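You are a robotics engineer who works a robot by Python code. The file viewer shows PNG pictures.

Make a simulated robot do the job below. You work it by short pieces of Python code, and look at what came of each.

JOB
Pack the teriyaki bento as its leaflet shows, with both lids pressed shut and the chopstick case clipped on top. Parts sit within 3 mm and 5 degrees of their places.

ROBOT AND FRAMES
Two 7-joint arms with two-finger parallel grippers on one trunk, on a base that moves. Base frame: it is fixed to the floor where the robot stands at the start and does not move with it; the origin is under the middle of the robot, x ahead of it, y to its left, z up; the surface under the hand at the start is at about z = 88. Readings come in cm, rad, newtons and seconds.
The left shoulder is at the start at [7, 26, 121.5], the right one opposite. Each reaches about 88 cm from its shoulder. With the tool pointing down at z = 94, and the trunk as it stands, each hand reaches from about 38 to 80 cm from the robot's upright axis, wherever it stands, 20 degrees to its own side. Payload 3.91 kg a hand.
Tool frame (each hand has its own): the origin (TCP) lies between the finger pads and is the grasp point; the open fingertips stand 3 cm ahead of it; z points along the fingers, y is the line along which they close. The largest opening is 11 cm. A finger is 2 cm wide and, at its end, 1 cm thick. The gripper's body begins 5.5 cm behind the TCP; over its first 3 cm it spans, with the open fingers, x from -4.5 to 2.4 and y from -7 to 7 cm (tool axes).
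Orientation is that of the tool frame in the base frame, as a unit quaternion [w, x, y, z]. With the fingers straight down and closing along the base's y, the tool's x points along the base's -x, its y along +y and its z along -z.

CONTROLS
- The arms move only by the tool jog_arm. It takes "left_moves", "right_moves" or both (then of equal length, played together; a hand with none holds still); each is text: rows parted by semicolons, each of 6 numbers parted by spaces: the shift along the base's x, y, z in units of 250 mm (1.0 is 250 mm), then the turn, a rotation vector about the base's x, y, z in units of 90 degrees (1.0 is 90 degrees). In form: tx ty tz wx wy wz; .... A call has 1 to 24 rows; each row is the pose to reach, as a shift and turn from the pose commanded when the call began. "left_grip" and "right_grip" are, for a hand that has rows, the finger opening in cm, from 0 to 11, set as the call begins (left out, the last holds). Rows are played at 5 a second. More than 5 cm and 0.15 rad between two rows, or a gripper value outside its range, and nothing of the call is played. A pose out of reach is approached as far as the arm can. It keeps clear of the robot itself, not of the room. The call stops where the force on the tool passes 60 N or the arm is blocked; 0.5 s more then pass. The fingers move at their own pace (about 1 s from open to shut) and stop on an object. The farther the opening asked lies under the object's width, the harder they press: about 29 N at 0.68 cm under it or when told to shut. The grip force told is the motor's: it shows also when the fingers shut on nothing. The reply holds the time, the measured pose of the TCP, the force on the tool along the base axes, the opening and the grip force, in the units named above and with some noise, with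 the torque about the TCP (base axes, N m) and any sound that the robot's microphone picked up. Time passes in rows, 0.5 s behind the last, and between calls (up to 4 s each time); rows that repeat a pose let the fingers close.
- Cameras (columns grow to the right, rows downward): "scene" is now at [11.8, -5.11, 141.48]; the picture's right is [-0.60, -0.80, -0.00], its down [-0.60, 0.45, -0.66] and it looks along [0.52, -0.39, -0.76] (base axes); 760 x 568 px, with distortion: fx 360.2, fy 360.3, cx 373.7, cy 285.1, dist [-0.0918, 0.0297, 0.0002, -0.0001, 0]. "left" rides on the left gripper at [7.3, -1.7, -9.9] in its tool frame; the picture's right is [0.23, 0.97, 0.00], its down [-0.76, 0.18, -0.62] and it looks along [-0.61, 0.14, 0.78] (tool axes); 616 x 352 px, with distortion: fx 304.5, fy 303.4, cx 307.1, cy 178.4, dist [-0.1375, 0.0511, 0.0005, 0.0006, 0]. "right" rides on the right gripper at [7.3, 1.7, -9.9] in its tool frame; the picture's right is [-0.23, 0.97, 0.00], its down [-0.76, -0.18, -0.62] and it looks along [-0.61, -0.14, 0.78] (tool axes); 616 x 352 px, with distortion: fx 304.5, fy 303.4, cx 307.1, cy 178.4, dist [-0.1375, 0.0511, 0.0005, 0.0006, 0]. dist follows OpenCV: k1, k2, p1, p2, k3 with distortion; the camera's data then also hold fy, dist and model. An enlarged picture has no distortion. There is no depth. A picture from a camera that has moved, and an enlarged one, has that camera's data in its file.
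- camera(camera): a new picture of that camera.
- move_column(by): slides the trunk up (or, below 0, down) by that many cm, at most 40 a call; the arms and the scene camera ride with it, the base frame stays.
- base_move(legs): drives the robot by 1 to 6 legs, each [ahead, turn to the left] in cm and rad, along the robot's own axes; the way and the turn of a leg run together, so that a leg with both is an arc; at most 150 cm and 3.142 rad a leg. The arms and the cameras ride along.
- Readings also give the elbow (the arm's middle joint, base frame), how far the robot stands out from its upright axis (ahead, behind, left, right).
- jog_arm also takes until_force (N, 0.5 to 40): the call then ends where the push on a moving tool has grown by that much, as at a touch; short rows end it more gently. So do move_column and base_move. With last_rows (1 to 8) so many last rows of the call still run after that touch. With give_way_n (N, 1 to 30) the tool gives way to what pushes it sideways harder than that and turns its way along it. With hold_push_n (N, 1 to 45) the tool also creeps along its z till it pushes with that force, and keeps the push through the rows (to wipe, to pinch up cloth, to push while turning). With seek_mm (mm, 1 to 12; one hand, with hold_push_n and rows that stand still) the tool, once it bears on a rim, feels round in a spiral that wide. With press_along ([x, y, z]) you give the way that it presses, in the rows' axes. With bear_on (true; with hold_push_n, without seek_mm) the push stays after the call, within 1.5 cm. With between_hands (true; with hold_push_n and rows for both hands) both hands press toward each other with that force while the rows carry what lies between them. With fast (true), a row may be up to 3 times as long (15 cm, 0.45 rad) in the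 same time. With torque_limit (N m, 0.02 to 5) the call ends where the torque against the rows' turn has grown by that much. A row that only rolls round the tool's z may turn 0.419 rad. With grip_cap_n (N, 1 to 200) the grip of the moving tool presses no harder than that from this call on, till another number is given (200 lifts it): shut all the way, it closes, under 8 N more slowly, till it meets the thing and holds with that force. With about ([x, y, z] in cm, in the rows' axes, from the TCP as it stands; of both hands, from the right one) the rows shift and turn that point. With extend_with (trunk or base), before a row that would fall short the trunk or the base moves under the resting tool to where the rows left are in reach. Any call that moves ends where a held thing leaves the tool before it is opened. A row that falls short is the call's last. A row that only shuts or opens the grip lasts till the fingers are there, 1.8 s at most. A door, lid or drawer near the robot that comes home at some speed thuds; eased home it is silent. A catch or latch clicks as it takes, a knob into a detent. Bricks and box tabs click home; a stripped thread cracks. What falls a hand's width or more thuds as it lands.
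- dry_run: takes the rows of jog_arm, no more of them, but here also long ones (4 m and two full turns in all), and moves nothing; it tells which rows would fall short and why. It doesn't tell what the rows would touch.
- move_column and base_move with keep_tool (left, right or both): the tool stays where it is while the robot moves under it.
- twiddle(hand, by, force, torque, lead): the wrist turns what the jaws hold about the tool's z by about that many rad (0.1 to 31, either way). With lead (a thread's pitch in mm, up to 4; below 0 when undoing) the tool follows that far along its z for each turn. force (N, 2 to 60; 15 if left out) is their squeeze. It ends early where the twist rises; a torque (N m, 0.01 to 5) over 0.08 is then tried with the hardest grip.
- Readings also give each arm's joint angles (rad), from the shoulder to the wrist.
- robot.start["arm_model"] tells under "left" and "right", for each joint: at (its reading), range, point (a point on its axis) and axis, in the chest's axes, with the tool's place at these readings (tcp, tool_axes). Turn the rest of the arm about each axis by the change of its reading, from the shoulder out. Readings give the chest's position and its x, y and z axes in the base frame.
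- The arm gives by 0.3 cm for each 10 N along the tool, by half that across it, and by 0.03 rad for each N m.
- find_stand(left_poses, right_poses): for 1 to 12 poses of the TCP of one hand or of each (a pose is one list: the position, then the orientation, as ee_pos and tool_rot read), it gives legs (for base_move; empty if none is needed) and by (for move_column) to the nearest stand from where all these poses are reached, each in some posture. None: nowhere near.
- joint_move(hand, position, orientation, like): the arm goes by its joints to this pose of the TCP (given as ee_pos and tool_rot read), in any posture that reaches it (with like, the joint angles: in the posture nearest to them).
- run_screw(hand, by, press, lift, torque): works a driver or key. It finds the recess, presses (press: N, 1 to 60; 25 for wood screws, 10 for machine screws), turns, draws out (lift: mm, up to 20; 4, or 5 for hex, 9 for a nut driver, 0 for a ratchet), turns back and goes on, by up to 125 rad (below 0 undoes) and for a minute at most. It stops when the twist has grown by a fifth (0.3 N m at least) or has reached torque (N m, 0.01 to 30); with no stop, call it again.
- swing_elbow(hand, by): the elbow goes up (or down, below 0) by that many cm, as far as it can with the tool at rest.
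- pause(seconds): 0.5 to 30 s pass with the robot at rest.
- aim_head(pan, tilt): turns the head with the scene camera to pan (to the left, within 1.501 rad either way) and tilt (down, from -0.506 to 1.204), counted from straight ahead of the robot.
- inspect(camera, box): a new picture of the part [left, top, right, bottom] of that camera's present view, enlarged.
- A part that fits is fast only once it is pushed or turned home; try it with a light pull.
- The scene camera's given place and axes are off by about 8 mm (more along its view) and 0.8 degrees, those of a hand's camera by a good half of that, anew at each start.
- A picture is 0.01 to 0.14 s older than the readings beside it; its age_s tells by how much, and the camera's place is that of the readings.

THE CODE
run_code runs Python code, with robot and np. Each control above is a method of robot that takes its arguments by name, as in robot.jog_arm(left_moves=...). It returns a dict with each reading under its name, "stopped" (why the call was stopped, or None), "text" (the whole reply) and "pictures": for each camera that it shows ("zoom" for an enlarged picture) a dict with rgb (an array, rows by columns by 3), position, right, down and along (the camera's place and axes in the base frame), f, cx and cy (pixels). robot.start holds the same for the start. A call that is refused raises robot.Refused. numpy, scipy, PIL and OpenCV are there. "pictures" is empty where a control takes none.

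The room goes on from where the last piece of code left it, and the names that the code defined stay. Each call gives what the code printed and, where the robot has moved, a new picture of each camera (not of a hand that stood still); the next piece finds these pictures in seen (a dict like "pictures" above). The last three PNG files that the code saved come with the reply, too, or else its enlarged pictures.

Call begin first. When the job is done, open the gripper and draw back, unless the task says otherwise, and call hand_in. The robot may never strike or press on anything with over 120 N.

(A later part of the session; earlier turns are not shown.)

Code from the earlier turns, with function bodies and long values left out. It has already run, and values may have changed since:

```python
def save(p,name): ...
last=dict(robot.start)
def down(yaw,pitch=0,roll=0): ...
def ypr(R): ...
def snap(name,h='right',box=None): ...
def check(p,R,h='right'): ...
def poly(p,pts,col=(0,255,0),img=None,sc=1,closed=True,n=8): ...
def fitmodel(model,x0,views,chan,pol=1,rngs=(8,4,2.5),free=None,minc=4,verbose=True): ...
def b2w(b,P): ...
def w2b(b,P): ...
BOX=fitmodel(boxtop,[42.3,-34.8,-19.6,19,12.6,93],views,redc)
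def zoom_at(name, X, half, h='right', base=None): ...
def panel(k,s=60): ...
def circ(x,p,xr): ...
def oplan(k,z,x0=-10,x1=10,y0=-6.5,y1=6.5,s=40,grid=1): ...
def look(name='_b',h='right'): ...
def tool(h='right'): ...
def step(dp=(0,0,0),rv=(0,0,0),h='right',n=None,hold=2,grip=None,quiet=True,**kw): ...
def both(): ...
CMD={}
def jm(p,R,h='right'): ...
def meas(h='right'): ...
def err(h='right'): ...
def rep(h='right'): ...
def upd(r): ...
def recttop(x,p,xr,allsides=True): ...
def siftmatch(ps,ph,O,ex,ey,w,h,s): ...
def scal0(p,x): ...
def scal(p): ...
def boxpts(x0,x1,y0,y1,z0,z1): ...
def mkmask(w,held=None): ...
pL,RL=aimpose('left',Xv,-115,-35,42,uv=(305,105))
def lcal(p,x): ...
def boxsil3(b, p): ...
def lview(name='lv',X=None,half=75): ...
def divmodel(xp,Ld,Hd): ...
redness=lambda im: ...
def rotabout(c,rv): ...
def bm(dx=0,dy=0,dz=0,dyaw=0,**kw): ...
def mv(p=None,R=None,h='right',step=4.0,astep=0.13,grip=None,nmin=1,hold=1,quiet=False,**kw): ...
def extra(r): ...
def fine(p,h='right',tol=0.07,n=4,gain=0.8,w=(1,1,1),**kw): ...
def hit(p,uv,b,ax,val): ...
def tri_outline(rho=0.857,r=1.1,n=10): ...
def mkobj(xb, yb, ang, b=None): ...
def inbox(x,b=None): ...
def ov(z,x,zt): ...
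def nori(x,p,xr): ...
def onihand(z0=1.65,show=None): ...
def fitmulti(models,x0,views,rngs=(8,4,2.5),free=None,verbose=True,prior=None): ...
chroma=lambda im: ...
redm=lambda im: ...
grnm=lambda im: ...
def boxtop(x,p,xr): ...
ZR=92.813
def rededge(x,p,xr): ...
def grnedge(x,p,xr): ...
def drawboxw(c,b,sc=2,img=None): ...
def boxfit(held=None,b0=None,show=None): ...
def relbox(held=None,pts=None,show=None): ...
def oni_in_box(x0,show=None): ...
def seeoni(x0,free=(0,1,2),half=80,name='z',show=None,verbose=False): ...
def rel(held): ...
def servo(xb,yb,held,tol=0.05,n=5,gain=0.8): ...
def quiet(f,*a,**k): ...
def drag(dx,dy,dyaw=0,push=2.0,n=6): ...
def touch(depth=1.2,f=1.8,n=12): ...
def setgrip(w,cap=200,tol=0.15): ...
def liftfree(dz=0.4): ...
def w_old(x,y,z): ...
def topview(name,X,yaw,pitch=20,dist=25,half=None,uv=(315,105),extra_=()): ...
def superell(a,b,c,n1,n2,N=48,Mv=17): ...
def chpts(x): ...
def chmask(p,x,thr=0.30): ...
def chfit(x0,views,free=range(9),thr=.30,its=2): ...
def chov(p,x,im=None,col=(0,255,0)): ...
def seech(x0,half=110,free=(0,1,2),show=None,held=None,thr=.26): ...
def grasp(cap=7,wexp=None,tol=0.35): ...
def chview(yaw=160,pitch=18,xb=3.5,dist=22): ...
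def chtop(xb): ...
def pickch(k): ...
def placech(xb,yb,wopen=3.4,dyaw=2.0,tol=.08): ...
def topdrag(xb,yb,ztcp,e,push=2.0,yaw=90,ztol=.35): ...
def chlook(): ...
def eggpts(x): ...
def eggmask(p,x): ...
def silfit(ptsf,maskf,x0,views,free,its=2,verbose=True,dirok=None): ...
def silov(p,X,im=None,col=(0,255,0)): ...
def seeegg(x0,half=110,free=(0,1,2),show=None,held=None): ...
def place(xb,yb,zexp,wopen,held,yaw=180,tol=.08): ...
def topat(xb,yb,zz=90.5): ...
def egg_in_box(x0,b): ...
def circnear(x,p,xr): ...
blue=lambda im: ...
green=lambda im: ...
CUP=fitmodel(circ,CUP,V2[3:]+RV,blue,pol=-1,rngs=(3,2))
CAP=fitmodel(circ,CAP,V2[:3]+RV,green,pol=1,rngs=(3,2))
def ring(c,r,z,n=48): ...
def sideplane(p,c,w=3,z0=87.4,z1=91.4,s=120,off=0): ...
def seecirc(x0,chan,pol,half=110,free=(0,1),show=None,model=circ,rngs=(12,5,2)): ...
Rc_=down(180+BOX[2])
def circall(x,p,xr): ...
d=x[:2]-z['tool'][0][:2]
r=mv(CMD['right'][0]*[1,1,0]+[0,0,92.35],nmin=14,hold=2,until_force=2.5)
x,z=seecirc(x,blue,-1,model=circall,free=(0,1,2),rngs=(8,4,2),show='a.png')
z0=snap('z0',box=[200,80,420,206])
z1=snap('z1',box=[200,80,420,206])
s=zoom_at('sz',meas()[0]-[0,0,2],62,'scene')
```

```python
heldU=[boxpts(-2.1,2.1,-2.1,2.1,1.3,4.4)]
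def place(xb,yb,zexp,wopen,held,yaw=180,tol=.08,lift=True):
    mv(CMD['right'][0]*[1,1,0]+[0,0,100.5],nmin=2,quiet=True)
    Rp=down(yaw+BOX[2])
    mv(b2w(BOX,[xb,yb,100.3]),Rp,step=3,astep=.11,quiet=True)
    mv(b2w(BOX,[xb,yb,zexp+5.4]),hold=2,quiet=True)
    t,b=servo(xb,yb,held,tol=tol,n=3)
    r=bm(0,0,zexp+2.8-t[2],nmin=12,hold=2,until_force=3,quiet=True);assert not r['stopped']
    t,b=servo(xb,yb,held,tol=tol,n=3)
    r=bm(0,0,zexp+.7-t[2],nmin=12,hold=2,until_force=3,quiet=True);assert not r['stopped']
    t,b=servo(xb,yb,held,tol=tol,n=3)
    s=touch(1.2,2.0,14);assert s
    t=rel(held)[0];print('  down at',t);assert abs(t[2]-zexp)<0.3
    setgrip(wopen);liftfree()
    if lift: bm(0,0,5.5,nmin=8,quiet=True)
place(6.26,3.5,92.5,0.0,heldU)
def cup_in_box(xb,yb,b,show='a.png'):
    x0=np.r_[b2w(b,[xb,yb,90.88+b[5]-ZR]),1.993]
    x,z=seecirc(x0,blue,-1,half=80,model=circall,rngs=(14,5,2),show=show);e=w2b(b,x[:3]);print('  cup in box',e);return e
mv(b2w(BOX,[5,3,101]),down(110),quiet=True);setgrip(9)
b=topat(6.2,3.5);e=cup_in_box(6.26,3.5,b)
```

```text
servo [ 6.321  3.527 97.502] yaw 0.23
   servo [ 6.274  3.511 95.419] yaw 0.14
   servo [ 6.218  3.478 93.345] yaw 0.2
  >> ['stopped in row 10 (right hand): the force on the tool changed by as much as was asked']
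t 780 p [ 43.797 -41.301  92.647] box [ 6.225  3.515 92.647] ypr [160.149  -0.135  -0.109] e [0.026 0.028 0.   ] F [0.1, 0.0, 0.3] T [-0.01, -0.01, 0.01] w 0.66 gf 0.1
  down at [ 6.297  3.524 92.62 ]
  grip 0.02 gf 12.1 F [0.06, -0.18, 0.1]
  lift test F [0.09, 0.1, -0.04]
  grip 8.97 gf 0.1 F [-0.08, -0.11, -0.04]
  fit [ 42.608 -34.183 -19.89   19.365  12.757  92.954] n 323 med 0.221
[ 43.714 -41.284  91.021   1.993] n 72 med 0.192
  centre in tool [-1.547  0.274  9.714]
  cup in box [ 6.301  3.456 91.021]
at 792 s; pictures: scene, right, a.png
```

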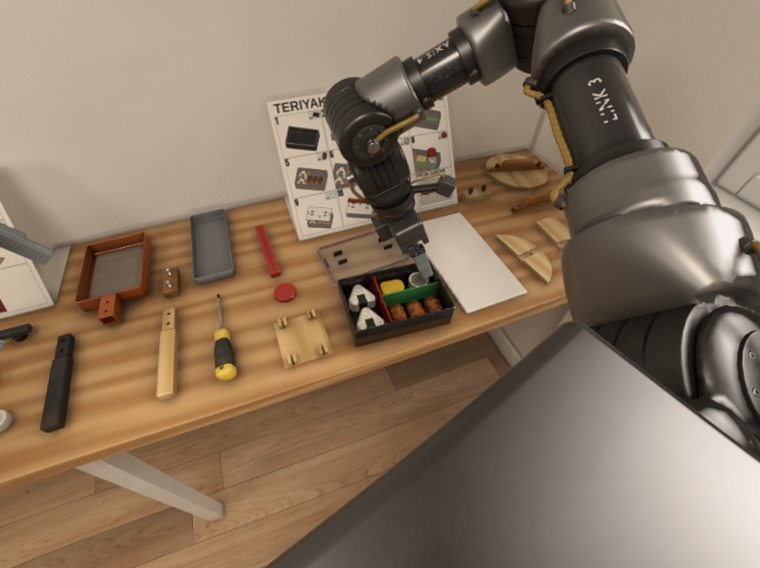

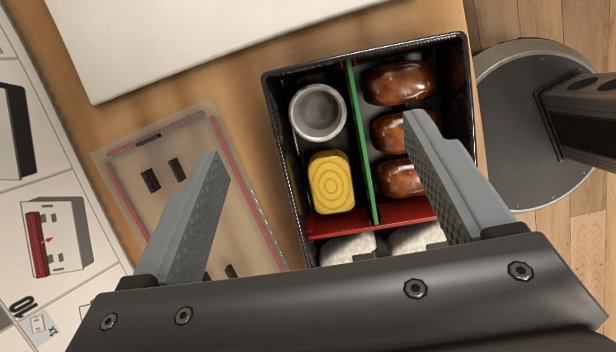

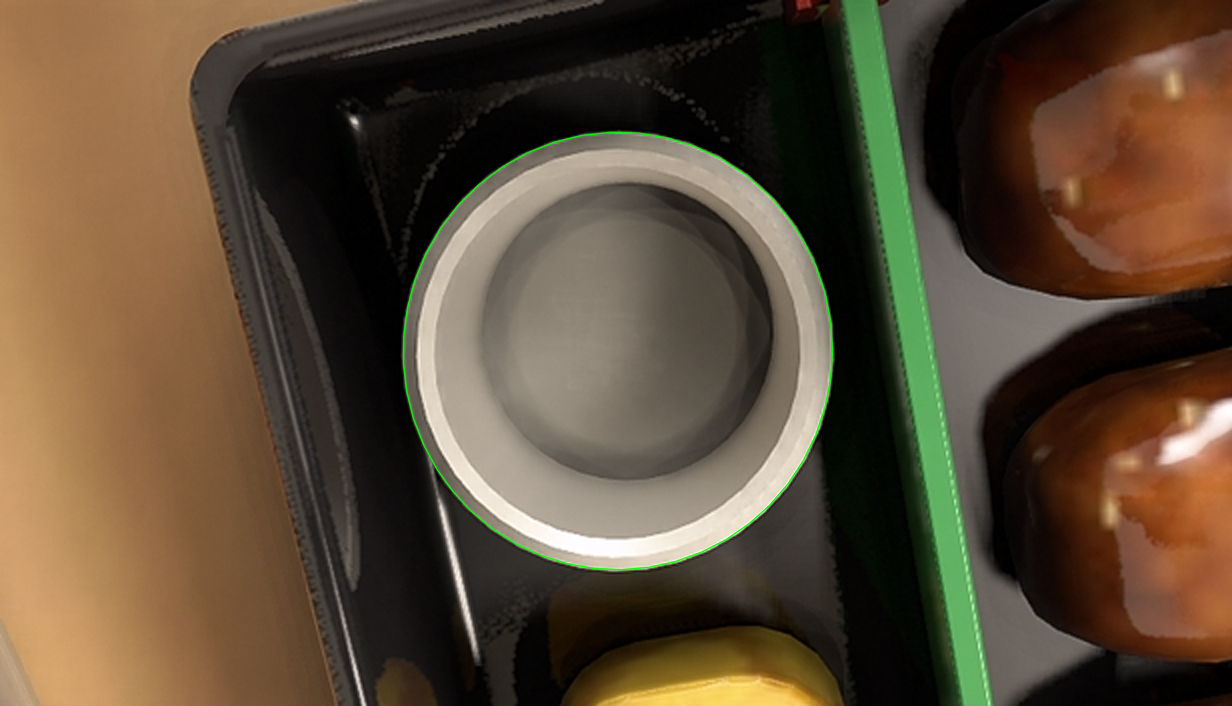

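```python
mv(b2w(BOX,[6.3,3.46,100.5]),down(110),quiet=True);setgrip(0.0)
mv(b2w(BOX,[6.3,3.46,98]),down(180+BOX[2]),quiet=True)
mv(b2w(BOX,[6.3,3.46,95.0]),hold=2,quiet=True)
t,b=servo(6.3,3.46,heldU,tol=.07,n=4)
r=bm(0,0,92.65-t[2],nmin=14,hold=2,until_force=2.5);assert not r['stopped']
mv(grip=1.0,hold=6,quiet=True);print(last['right_grip_width'])
bm(0,0,0.4,nmin=3,hold=1,quiet=True)
bm(-0.6,0,0,nmin=4,hold=1,quiet=True)
t,b=servo(5.66,3.52,heldU,tol=.06,n=4)
s=touch(0.9,2.0,12);assert s
t=rel(heldU)[0];print('  down at',t)
setgrip(0.0);liftfree();bm(0,0,6,nmin=8,quiet=True)
mv(b2w(BOX,[5,3,101]),down(110),quiet=True);setgrip(9)
b=topat(5.7,3.5);CUPB=cup_in_box(5.68,3.5,b)
```

```text
grip 0.0 gf 22.4 F [-0.03, -0.03, 0.01]
   servo [ 6.367  3.367 95.002] yaw 0.42
   servo [ 6.288  3.528 94.982] yaw 0.39
t 802 p [ 43.654 -41.228  92.7  ] box [ 6.205  3.355 92.7  ] ypr [160.231  -0.368  -0.028] e [-0.155  0.1    0.032] F [0.05, -0.04, -0.33] T [-0.03, -0.04, -0.04] w 0.0 gf 22.6
0.71
   servo [ 5.742  3.564 92.986] yaw 0.37
   servo [ 5.656  3.464 92.949] yaw 0.4
  >> ['stopped in row 7 (right hand): the force on the tool changed by as much as was asked']
t 809 p [ 43.892 -40.672  92.601] box [ 5.601  3.389 92.601] ypr [160.256  -0.382   0.016] e [-0.11   0.018  0.   ] F [-0.1, -1.1, 1.0] T [-0.03, 0.02, 0.02] w 0.71 gf 0.1
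  down at [ 5.613  3.51  92.581]
  grip 0.0 gf 12.3 F [0.21, 0.06, 0.22]
  lift test F [0.01, 0.28, 0.03]
  grip 9.02 gf 0.0 F [-0.4, -0.08, -0.1]
  fit [ 42.672 -34.246 -19.953  19.365  12.757  92.91 ] n 330 med 0.239
[ 43.985 -40.698  90.977   1.993] n 72 med 0.216
  centre in tool [-1.78   0.215  9.673]
  cup in box [ 5.617  3.437 90.977]
at 821 s; pictures: scene, right, a.png
```

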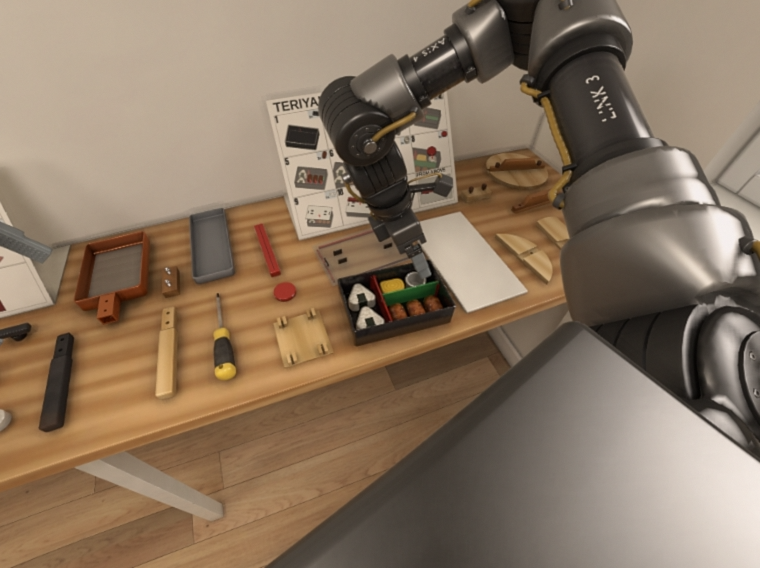

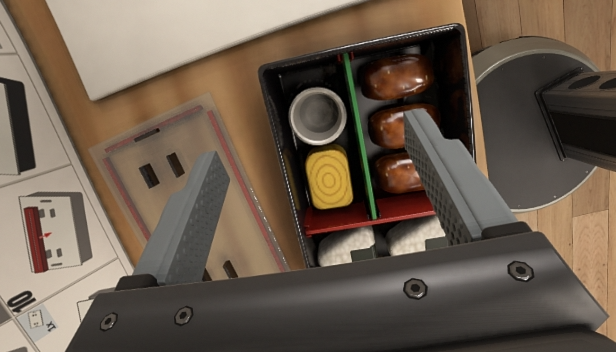

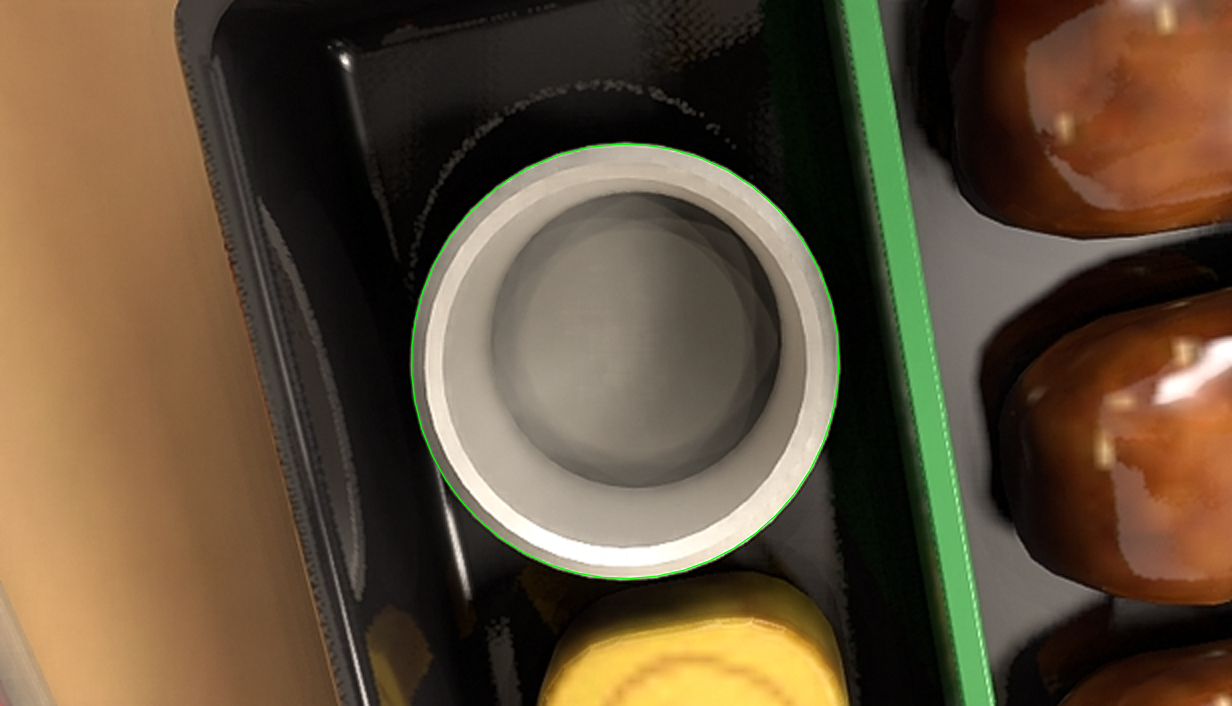

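```python
import inspect
ims=[panel(k) for k in (7,8,9)]
for i,im in enumerate(ims): 
    print(im.shape); save(im,'p%d.png'%i)
```

```text
(540, 660, 3)
(540, 660, 3)
(540, 660, 3)
at 821 s; pictures: p0.png, p1.png, p2.png
```

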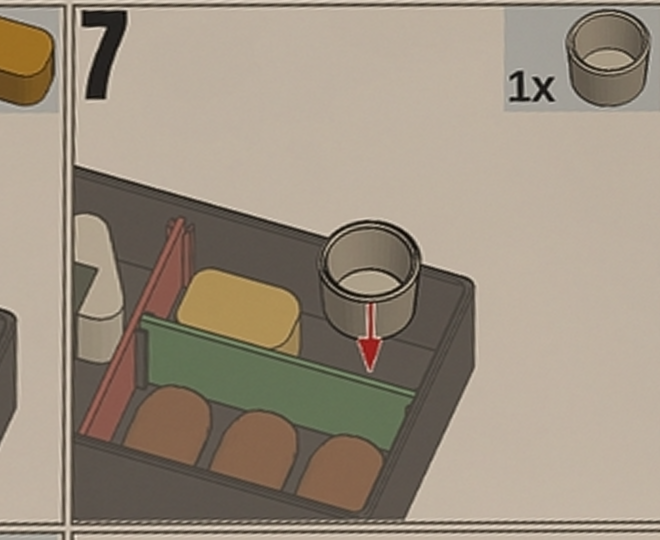

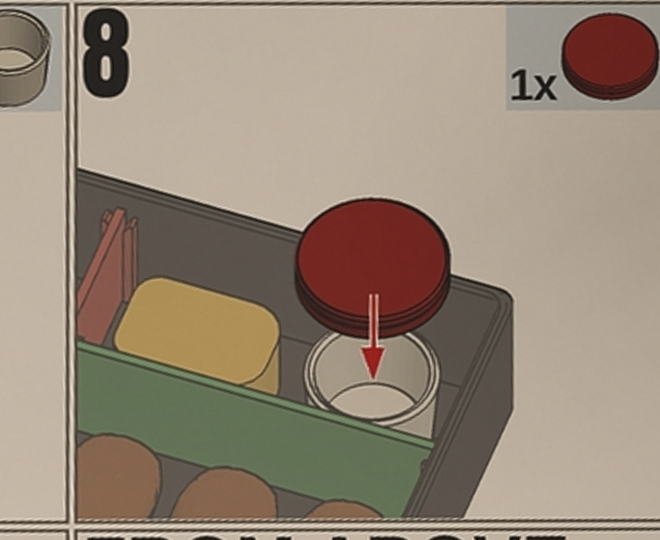

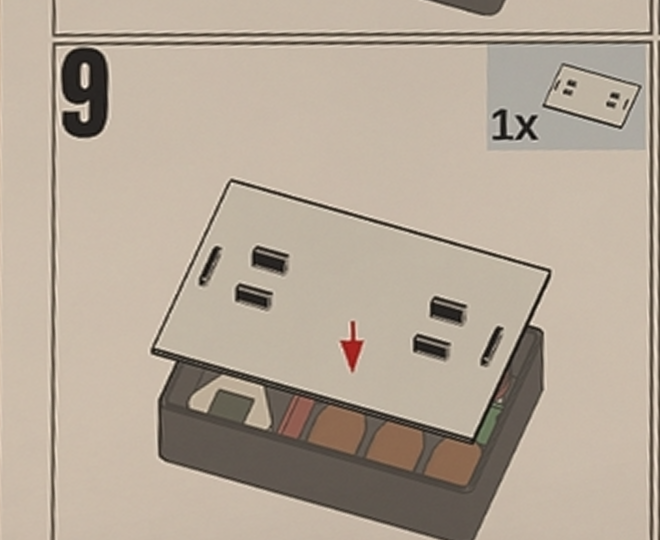

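```python
mv(CMD['right'][0]+[0,0,4],quiet=True)
mv(b2w(BOX,[3,6,106]),down(115),quiet=True)
Rg=down(180+BOX[2])
print(check(np.r_[CAP[:2],91.45],Rg))
r=mv(np.r_[CAP[:2],100.0],Rg,hold=2)
setgrip(6.5)
xc,z=seecirc(CAP,green,1,half=90,show='a.png')
```

```text
(np.float64(0.0008330930756829044), np.float64(0.35258008136742736))
t 826 p [ 59.011 -18.677 100.004] box [-20.235  10.087 100.004] ypr [160.24   -0.111  -0.022] e [0.109 0.162 0.004] F [0.43, 0.14, 0.25] T [-0.01, 0.0, 0.0] w 9.02 gf 0.1
  grip 6.54 gf 0.1 F [-0.07, 0.02, -0.12]
[ 58.898 -18.723  88.627   2.247] n 35 med 0.12
  centre in tool [-0.085  0.072 11.358]
at 828 s; pictures: scene, right, a.png
```

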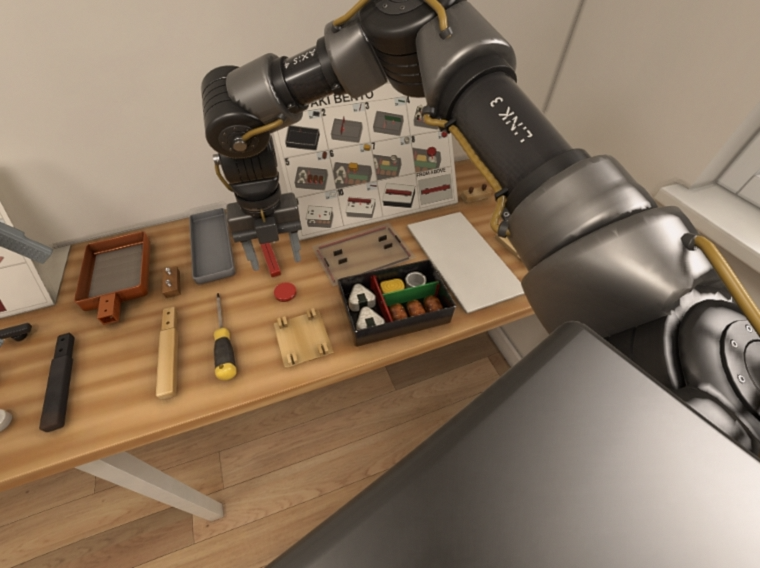

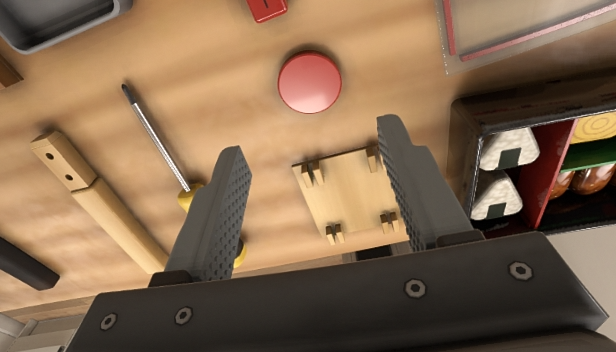

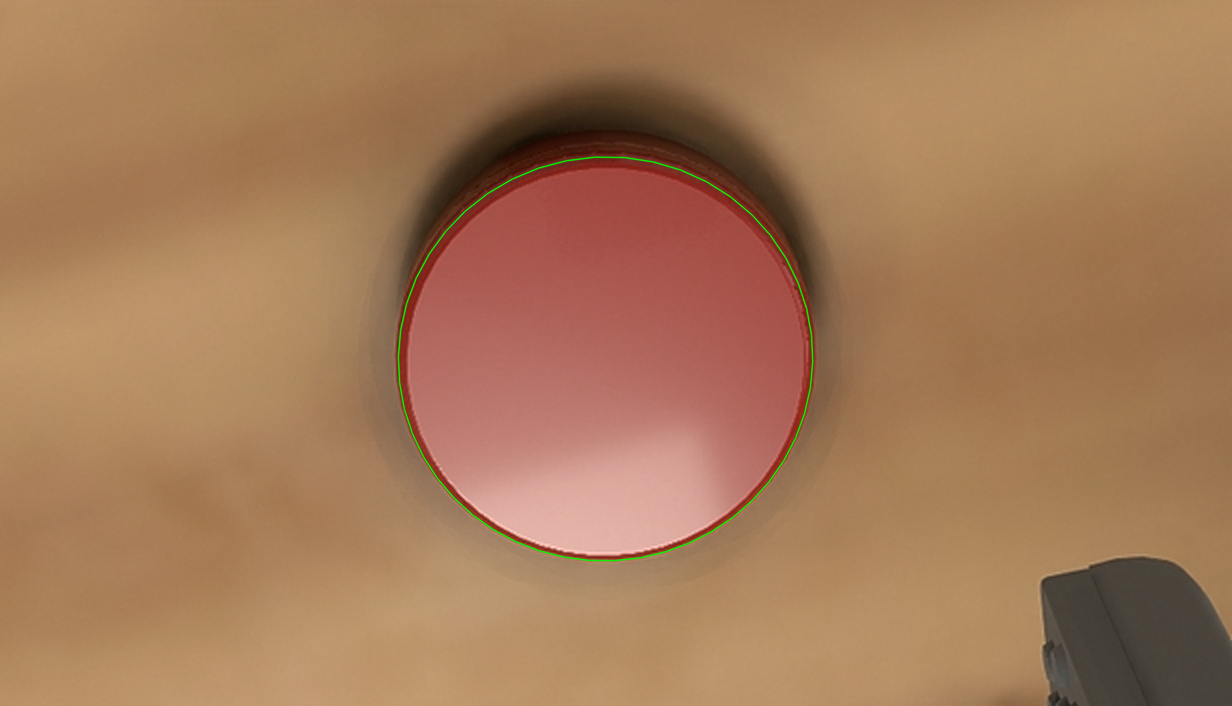

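```python
def centre_on(x0,chan,pol,half,tol=.05,n=3,want=(0,0),model=circ):
    for i in range(n):
        x,z=seecirc(x0,chan,pol,half=half,show='a.png',model=model)
        pt,Rt=z['tool'];e=(x[:3]-pt);e=e-Rt[:,2]*(e[2]/Rt[2,2]);e=e-Rt[:,:2]@np.array(want);e[2]=0
        x0=x
        if np.abs(e).max()<tol or i==n-1: break
        mv(CMD['right'][0]+0.8*e,hold=2,nmin=2,quiet=True)
    return x,z
r=mv(CMD['right'][0]*[1,1,0]+[0,0,94.0],nmin=6,hold=2,until_force=4)
xc,z=centre_on(xc,green,1,110)
rep()
```

```text
t 831 p [ 58.683 -18.853  93.965] box [-19.957   9.839  93.965] ypr [160.212  -0.131   0.011] e [-0.219 -0.014 -0.035] F [-0.26, 0.1, 0.1] T [0.02, 0.0, 0.03] w 6.54 gf 0.1
[ 58.912 -18.892  88.627   2.247] n 36 med 0.013
  centre in tool [ 0.24  -0.042  5.338]
[ 58.815 -18.779  88.627   2.247] n 35 med 0.142
  centre in tool [-0.166  0.001  5.584]
[ 58.891 -18.864  88.627   2.247] n 35 med 0.112
  centre in tool [-0.018  0.054  5.486]
t 833 p [ 58.937 -18.823  94.113] box [-20.072  10.067  94.113] ypr [160.205  -0.112   0.01 ] e [-0.033  0.005  0.113] F [0.07, -0.18, 0.05] T [0.01, -0.03, 0.0] w 6.54 gf 0.1
at 833 s; pictures: scene, right, a.png
```

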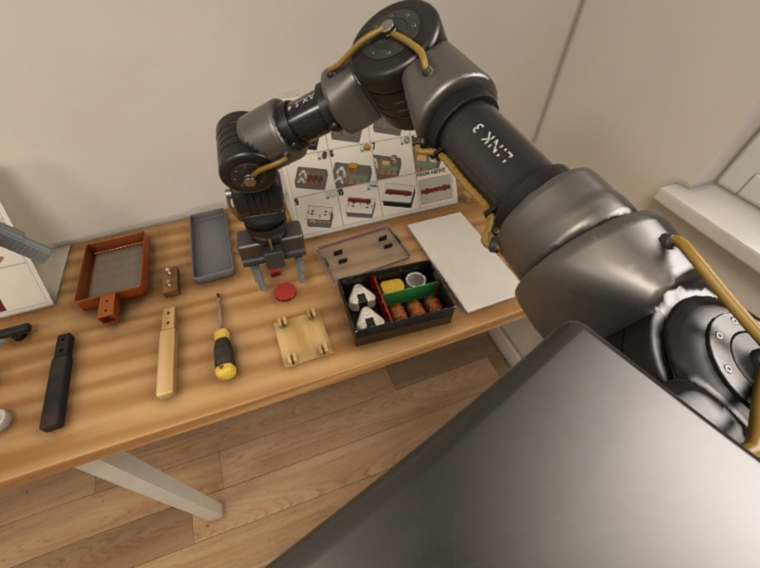

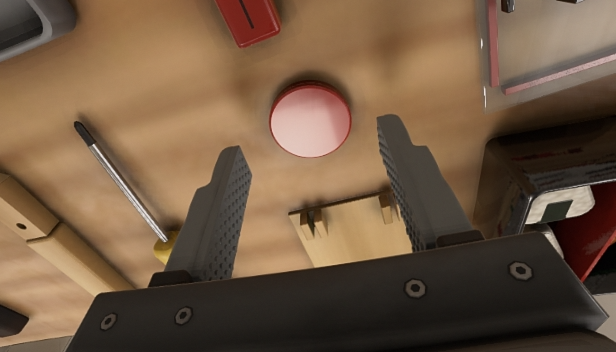

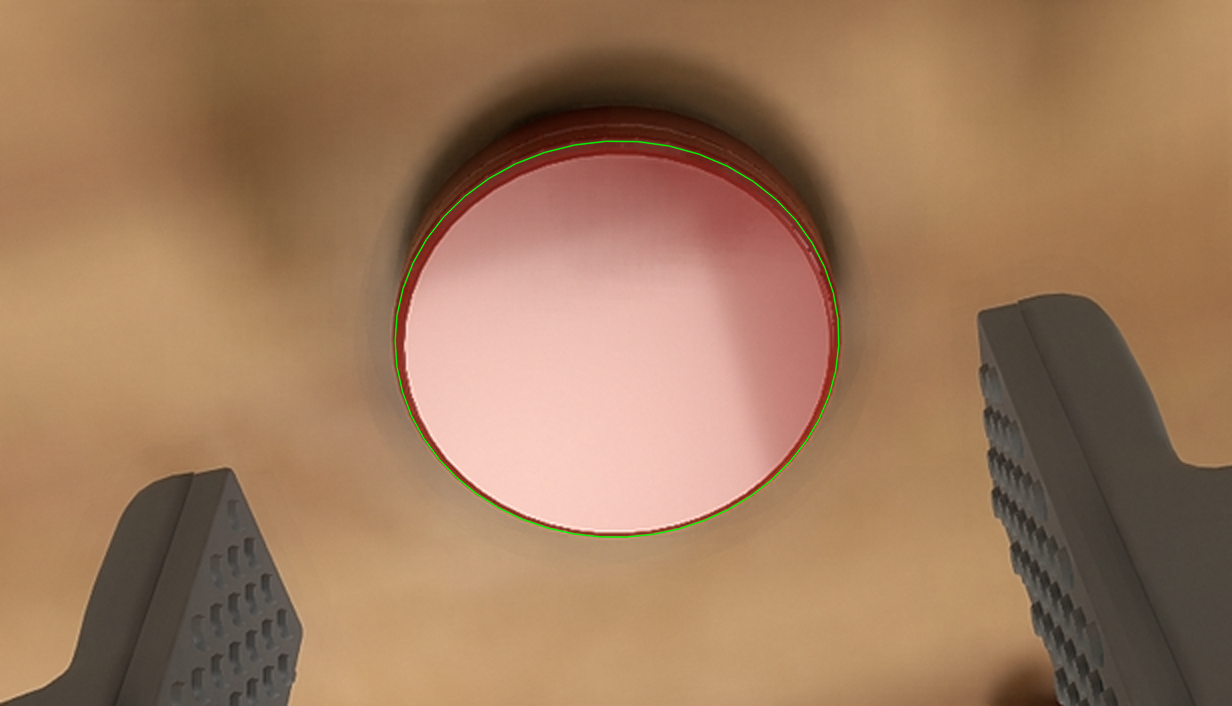

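```python
r=mv(CMD['right'][0]*[1,1,0]+[0,0,91.8],nmin=10,hold=2,until_force=3);assert not r['stopped']
xc,z=centre_on(xc,green,1,120,tol=.08)
s=touch(1.0,1.8,14);print(s)
zt=meas()[0][2];print(zt)
bm(0,0,0.25,nmin=3,hold=4)
xc,z=seecirc(xc,green,1,half=120,show='a.png')
```

```text
t 835 p [ 58.948 -18.734  91.896] box [-20.16   10.047  91.896] ypr [160.2    -0.171   0.008] e [-0.022  0.094  0.096] F [-0.25, 0.04, 0.17] T [0.02, 0.02, 0.01] w 6.54 gf 0.1
[ 58.895 -18.823  88.627   2.247] n 35 med 0.025
  centre in tool [-0.01   0.101  3.269]
[ 58.957 -18.79   88.627   2.247] n 35 med 0.103
  centre in tool [0.08  0.028 3.18 ]
  >> ['stopped in row 14 (right hand): the force on the tool changed by as much as was asked']
t 840 p [ 58.929 -18.818  90.96 ] box [-20.074  10.058  90.96 ] ypr [160.177  -0.087  -0.009] e [-0.006  0.083  0.   ] F [0.3, 0.9, 1.0] T [-0.04, 0.03, 0.01] w 6.54 gf 0.0
stopped in row 14 (right hand): the force on the tool changed by as much as was asked; the commanded pose now lies on the row's line, as far along as the tool got
90.96046467467974
t 841 p [ 58.848 -18.835  91.231] box [-20.03    9.987  91.231] ypr [160.138  -0.136   0.015] e [-0.087  0.066  0.021] F [0.15, 0.13, -0.16] T [0.02, -0.04, -0.01] w 6.54 gf 0.1
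[ 58.904 -18.831  88.627   2.247] n 35 med 0.109
  centre in tool [ 0.058 -0.023  2.604]
at 841 s; pictures: scene, right, a.png
```

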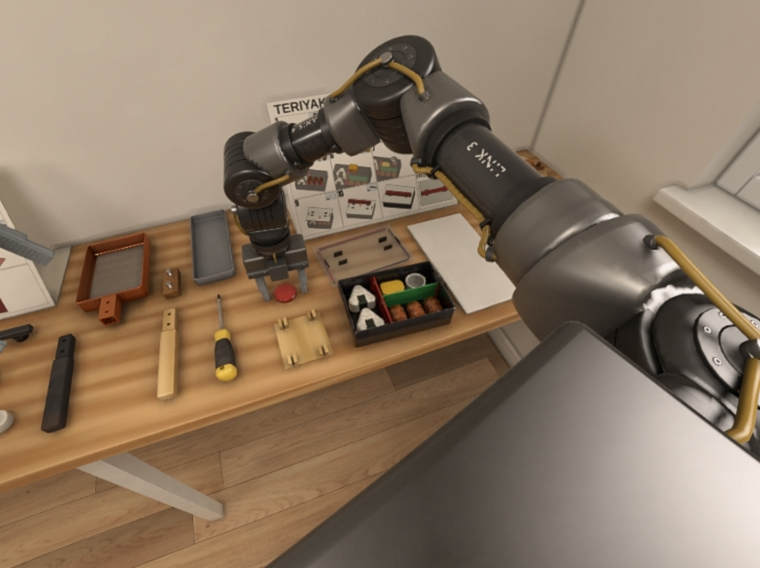

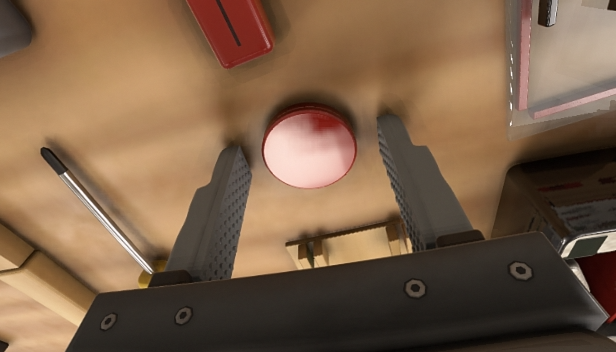

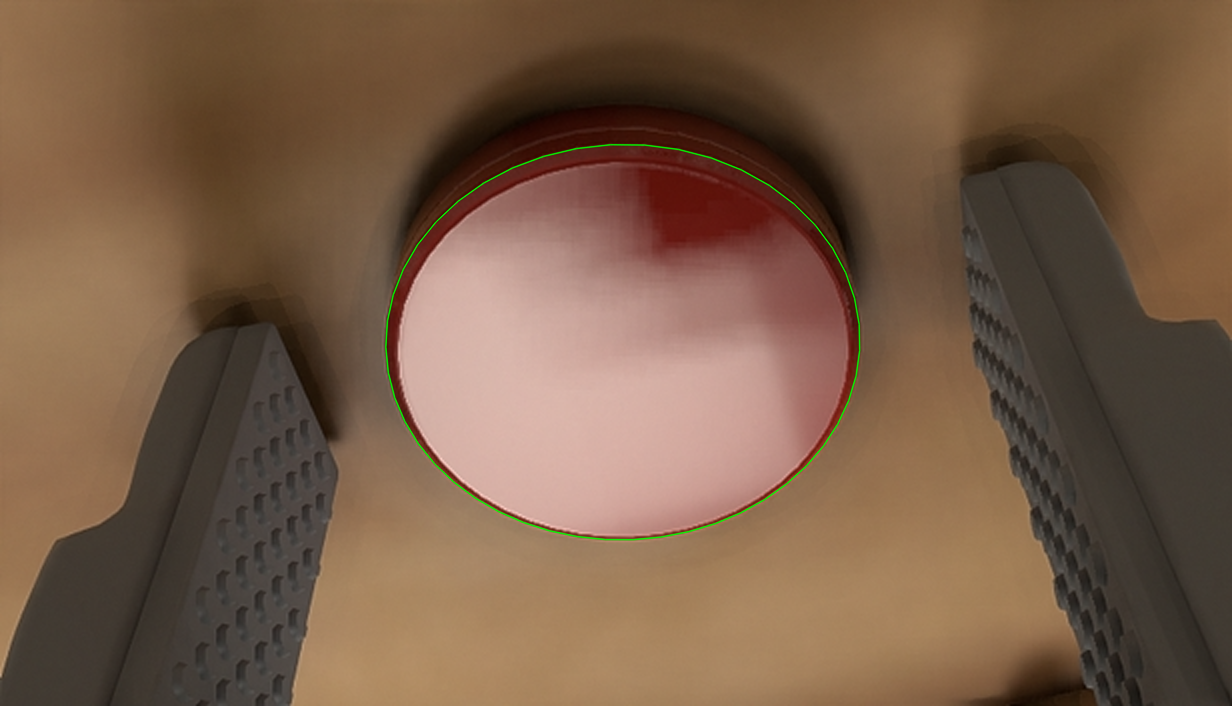

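```python
setgrip(5.2)
grasp(9,4.45)
zg=meas()[0][2]
xc1,z=seecirc(xc,green,1,half=120,show='a.png')
pt,Rt=z['tool'];capT=Rt.T@(xc1[:3]-pt)
r=bm(0,0,3,nmin=8,hold=3)
pt,Rt=meas()
xc2,z=seecirc(np.r_[pt+Rt@capT,2.247],green,1,half=120,show='b.png')
```

```text
grip 5.23 gf 0.1 F [-0.19, -0.08, -0.05]
t 846 p [ 58.854 -18.864  91.222] box [-20.005  10.004  91.222] ypr [160.171  -0.177   0.003] e [-0.08   0.037  0.011] F [-0.04, 0.09, -0.05] T [0.0, -0.01, -0.01] w 4.44 gf 8.7
[ 58.827 -18.863  88.627   2.247] n 19 med 0.01
  centre in tool [-0.018  0.008  2.595]
t 848 p [ 58.96  -18.772  94.184] box [-20.128  10.071  94.184] ypr [160.162  -0.116   0.001] e [ 0.025  0.13  -0.027] F [0.26, -0.16, 0.34] T [0.0, 0.06, -0.02] w 4.44 gf 8.5
[ 58.932 -18.773  91.589   2.247] n 19 med 0.039
  centre in tool [-0.021  0.011  2.595]
at 848 s; pictures: scene, right, a.png, b.png
```

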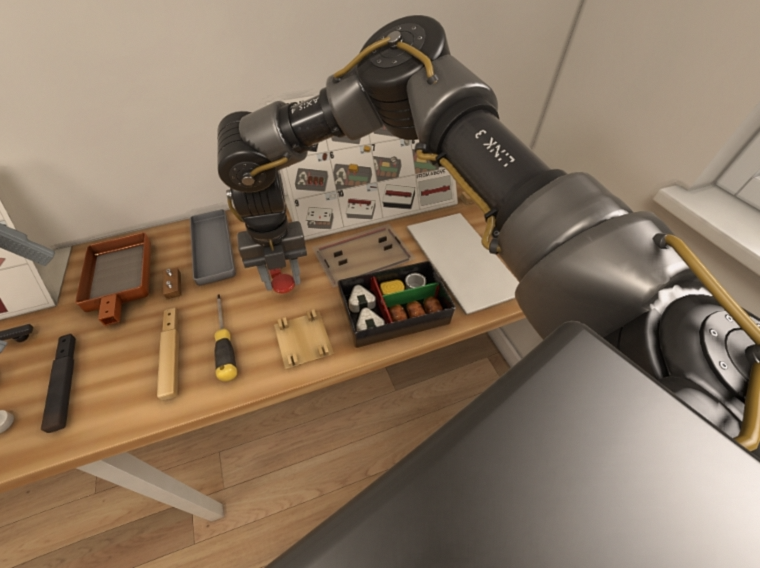

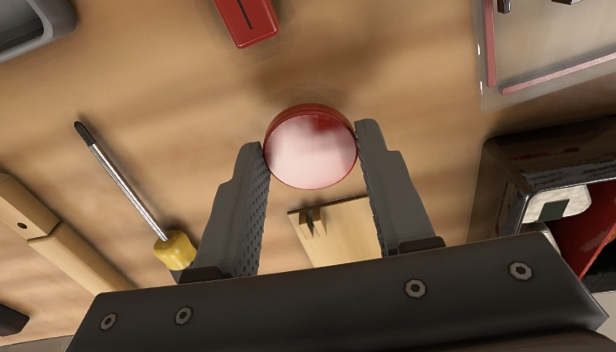

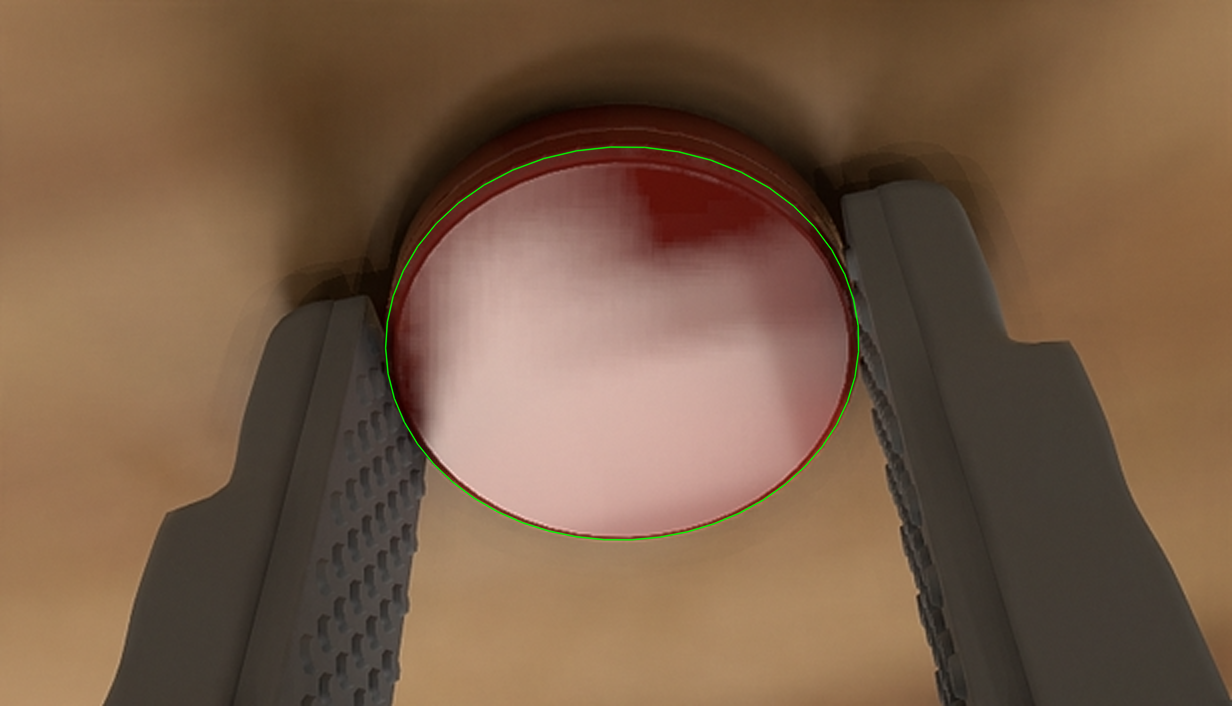

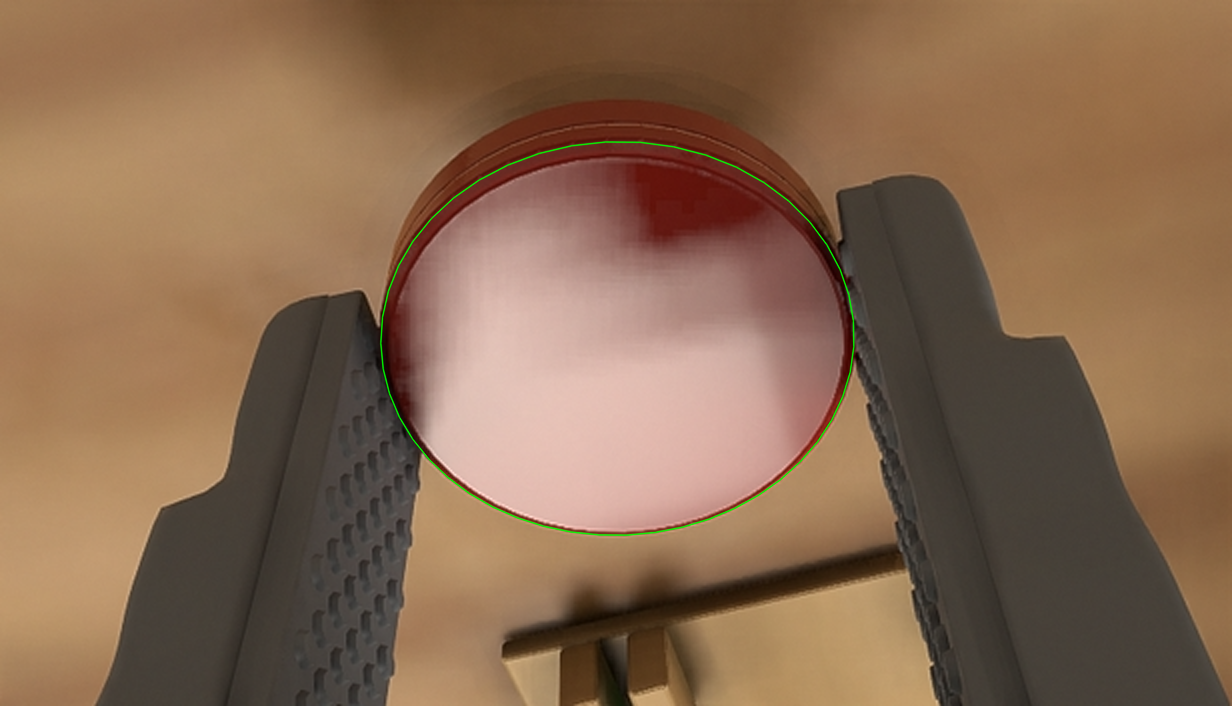

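```python
heldC=[np.array([[2.35*np.cos(a),2.35*np.sin(a),zz] for a in np.linspace(0,6.28,24) for zz in (2.35,3.4)])]
mv(CMD['right'][0]*[1,1,0]+[0,0,101.5],nmin=3,quiet=True)
mv(b2w(BOX,[5.61,3.51,101.5]),Rg,step=3,hold=2,quiet=True)
t,b=servo(5.61,3.51,heldC,tol=.08,n=3)
def cupheld(b,show='a.png'):
    x0=np.r_[b2w(b,[5.61,3.5,90.88+b[5]-ZR]),1.993]
    z=zoom_at('z',x0[:3],100);z['gm']=mkmask(last['right_grip_width'],heldC)
    x=fitmodel(circall,x0,[z],blue,pol=-1,rngs=(8,4,2),free=[0,1])
    pt,Rt=z['tool'];print('  cup in tool',Rt.T@(x[:3]-pt),'in box',w2b(b,x[:3]))
    save(poly(z,ring(x,x[3],x[2]),n=2,sc=2),show);return x
xu=cupheld(b)
```

```text
servo [  5.404   3.43  101.513] yaw 0.07
   servo [  5.681   3.489 101.561] yaw 0.05
[ 43.887 -40.639  90.896   1.993] n 47 med 0.218
  cup in tool [-0.116 -0.073 10.681] in box [ 5.609  3.347 90.896]
at 853 s; pictures: scene, right, a.png
```

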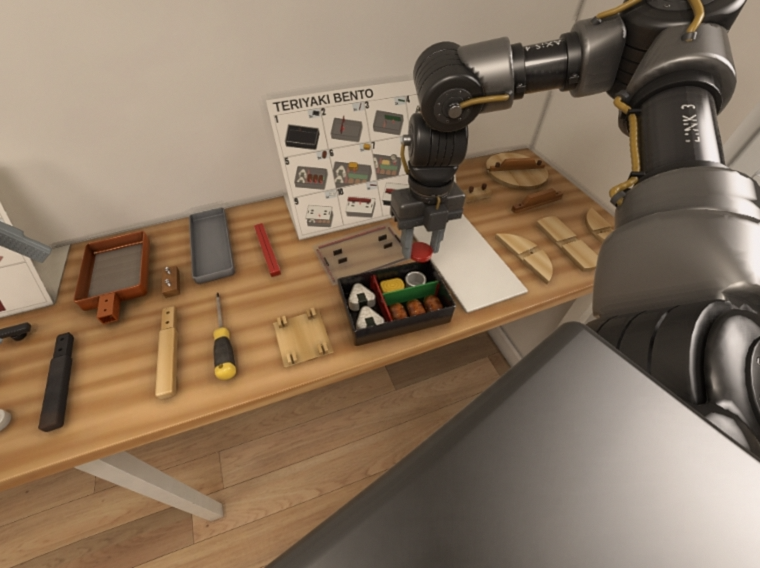

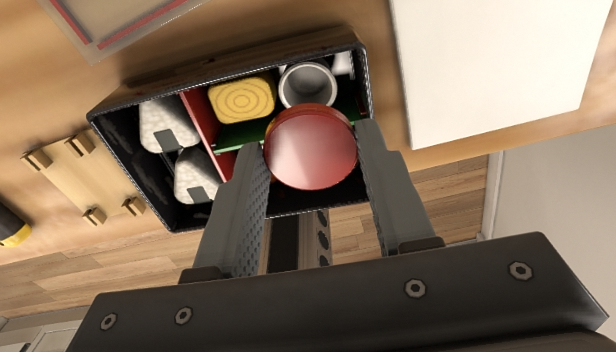

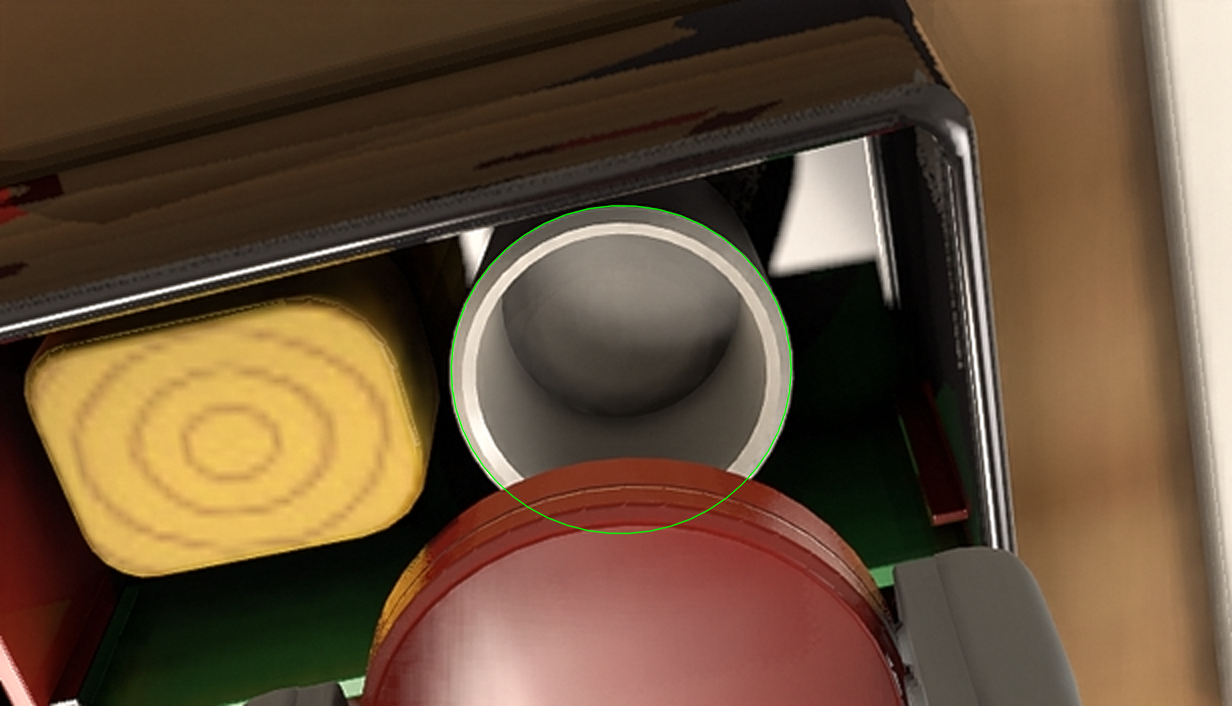

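```python
r=mv(b2w(BOX,[5.61,3.47,98.3]),nmin=6,hold=2,until_force=3,quiet=True);assert not r['stopped']
t,b=servo(5.61,3.47,heldC,tol=.06,n=3)
xu=cupheld(b)
print(w2b(BOX,pL),ypr(RL))
```

```text
servo [ 5.571  3.431 98.336] yaw 0.02
[ 43.915 -40.562  90.971   1.993] n 34 med 0.216
  cup in tool [-0.082  0.045  7.456] in box [ 5.613  3.331 90.971]
[-24.915  -0.149 109.694] [-115.  -35.    0.]
at 855 s; pictures: scene, right, a.png
```

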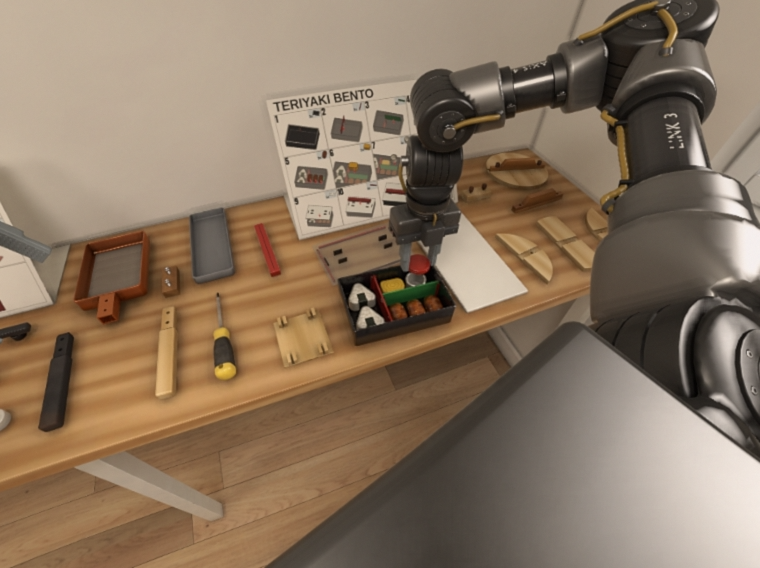

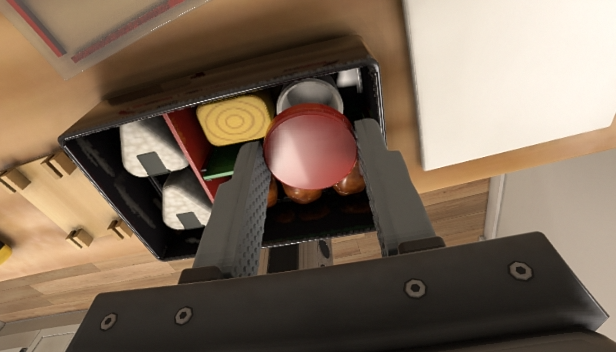

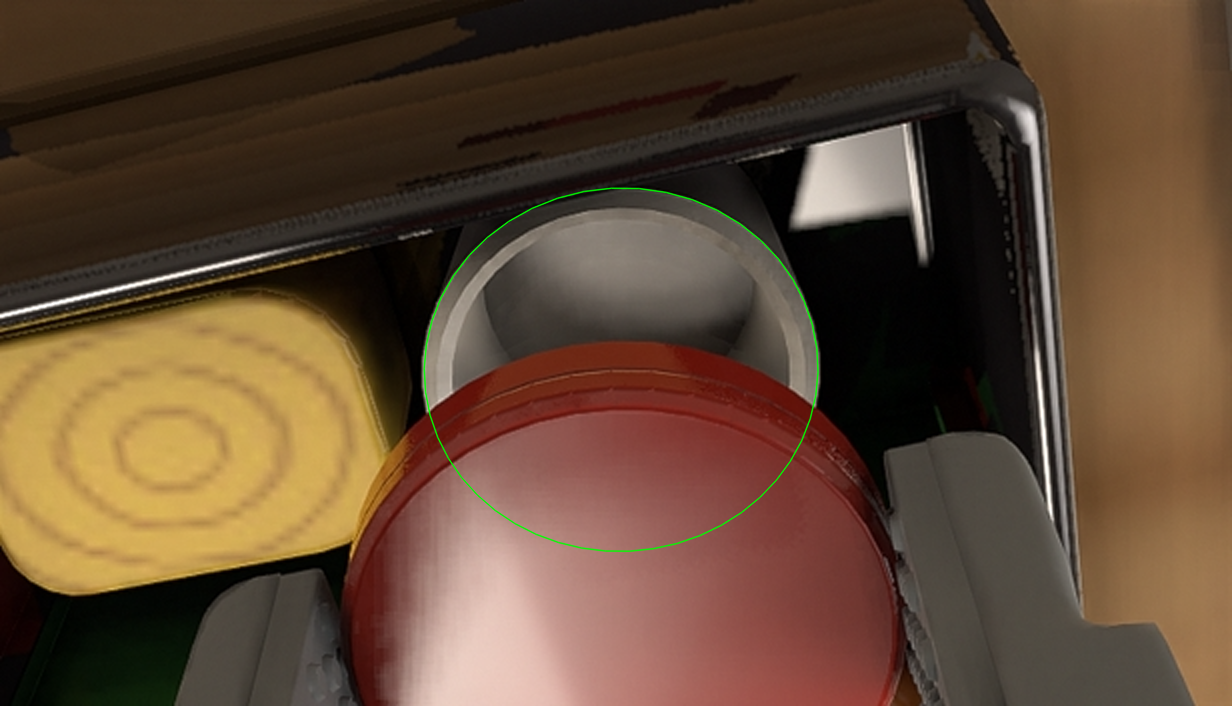

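```python
r=bm(0,0,95.4-t[2],nmin=10,hold=2,until_force=3,quiet=True);assert not r['stopped']
t,b=servo(5.61,3.43,heldC,tol=.06,n=3)
pL2=b2w(BOX,w2b(BOX,pL)+[3,3.5,0])
print(check(pL2,RL,'left'))
mv(pL2,RL,h='left',quiet=True,hold=2)
zl=lview(X=b2w(BOX,[5.6,3.45,91.5]),half=52)
save(zl['rgb'][::-1,::-1],'a.png')
print(w2b(BOX,zl['position']))
```

```text
servo [ 5.62  3.5  95.34] yaw 0.01
   servo [ 5.617  3.497 95.364] yaw 0.05
   servo [ 5.587  3.416 95.346] yaw 0.02
(np.float64(0.0015369490794702068), np.float64(0.2925409947980513))
[-33.623   2.755 113.334]
at 861 s; pictures: scene, right, left, a.png
```

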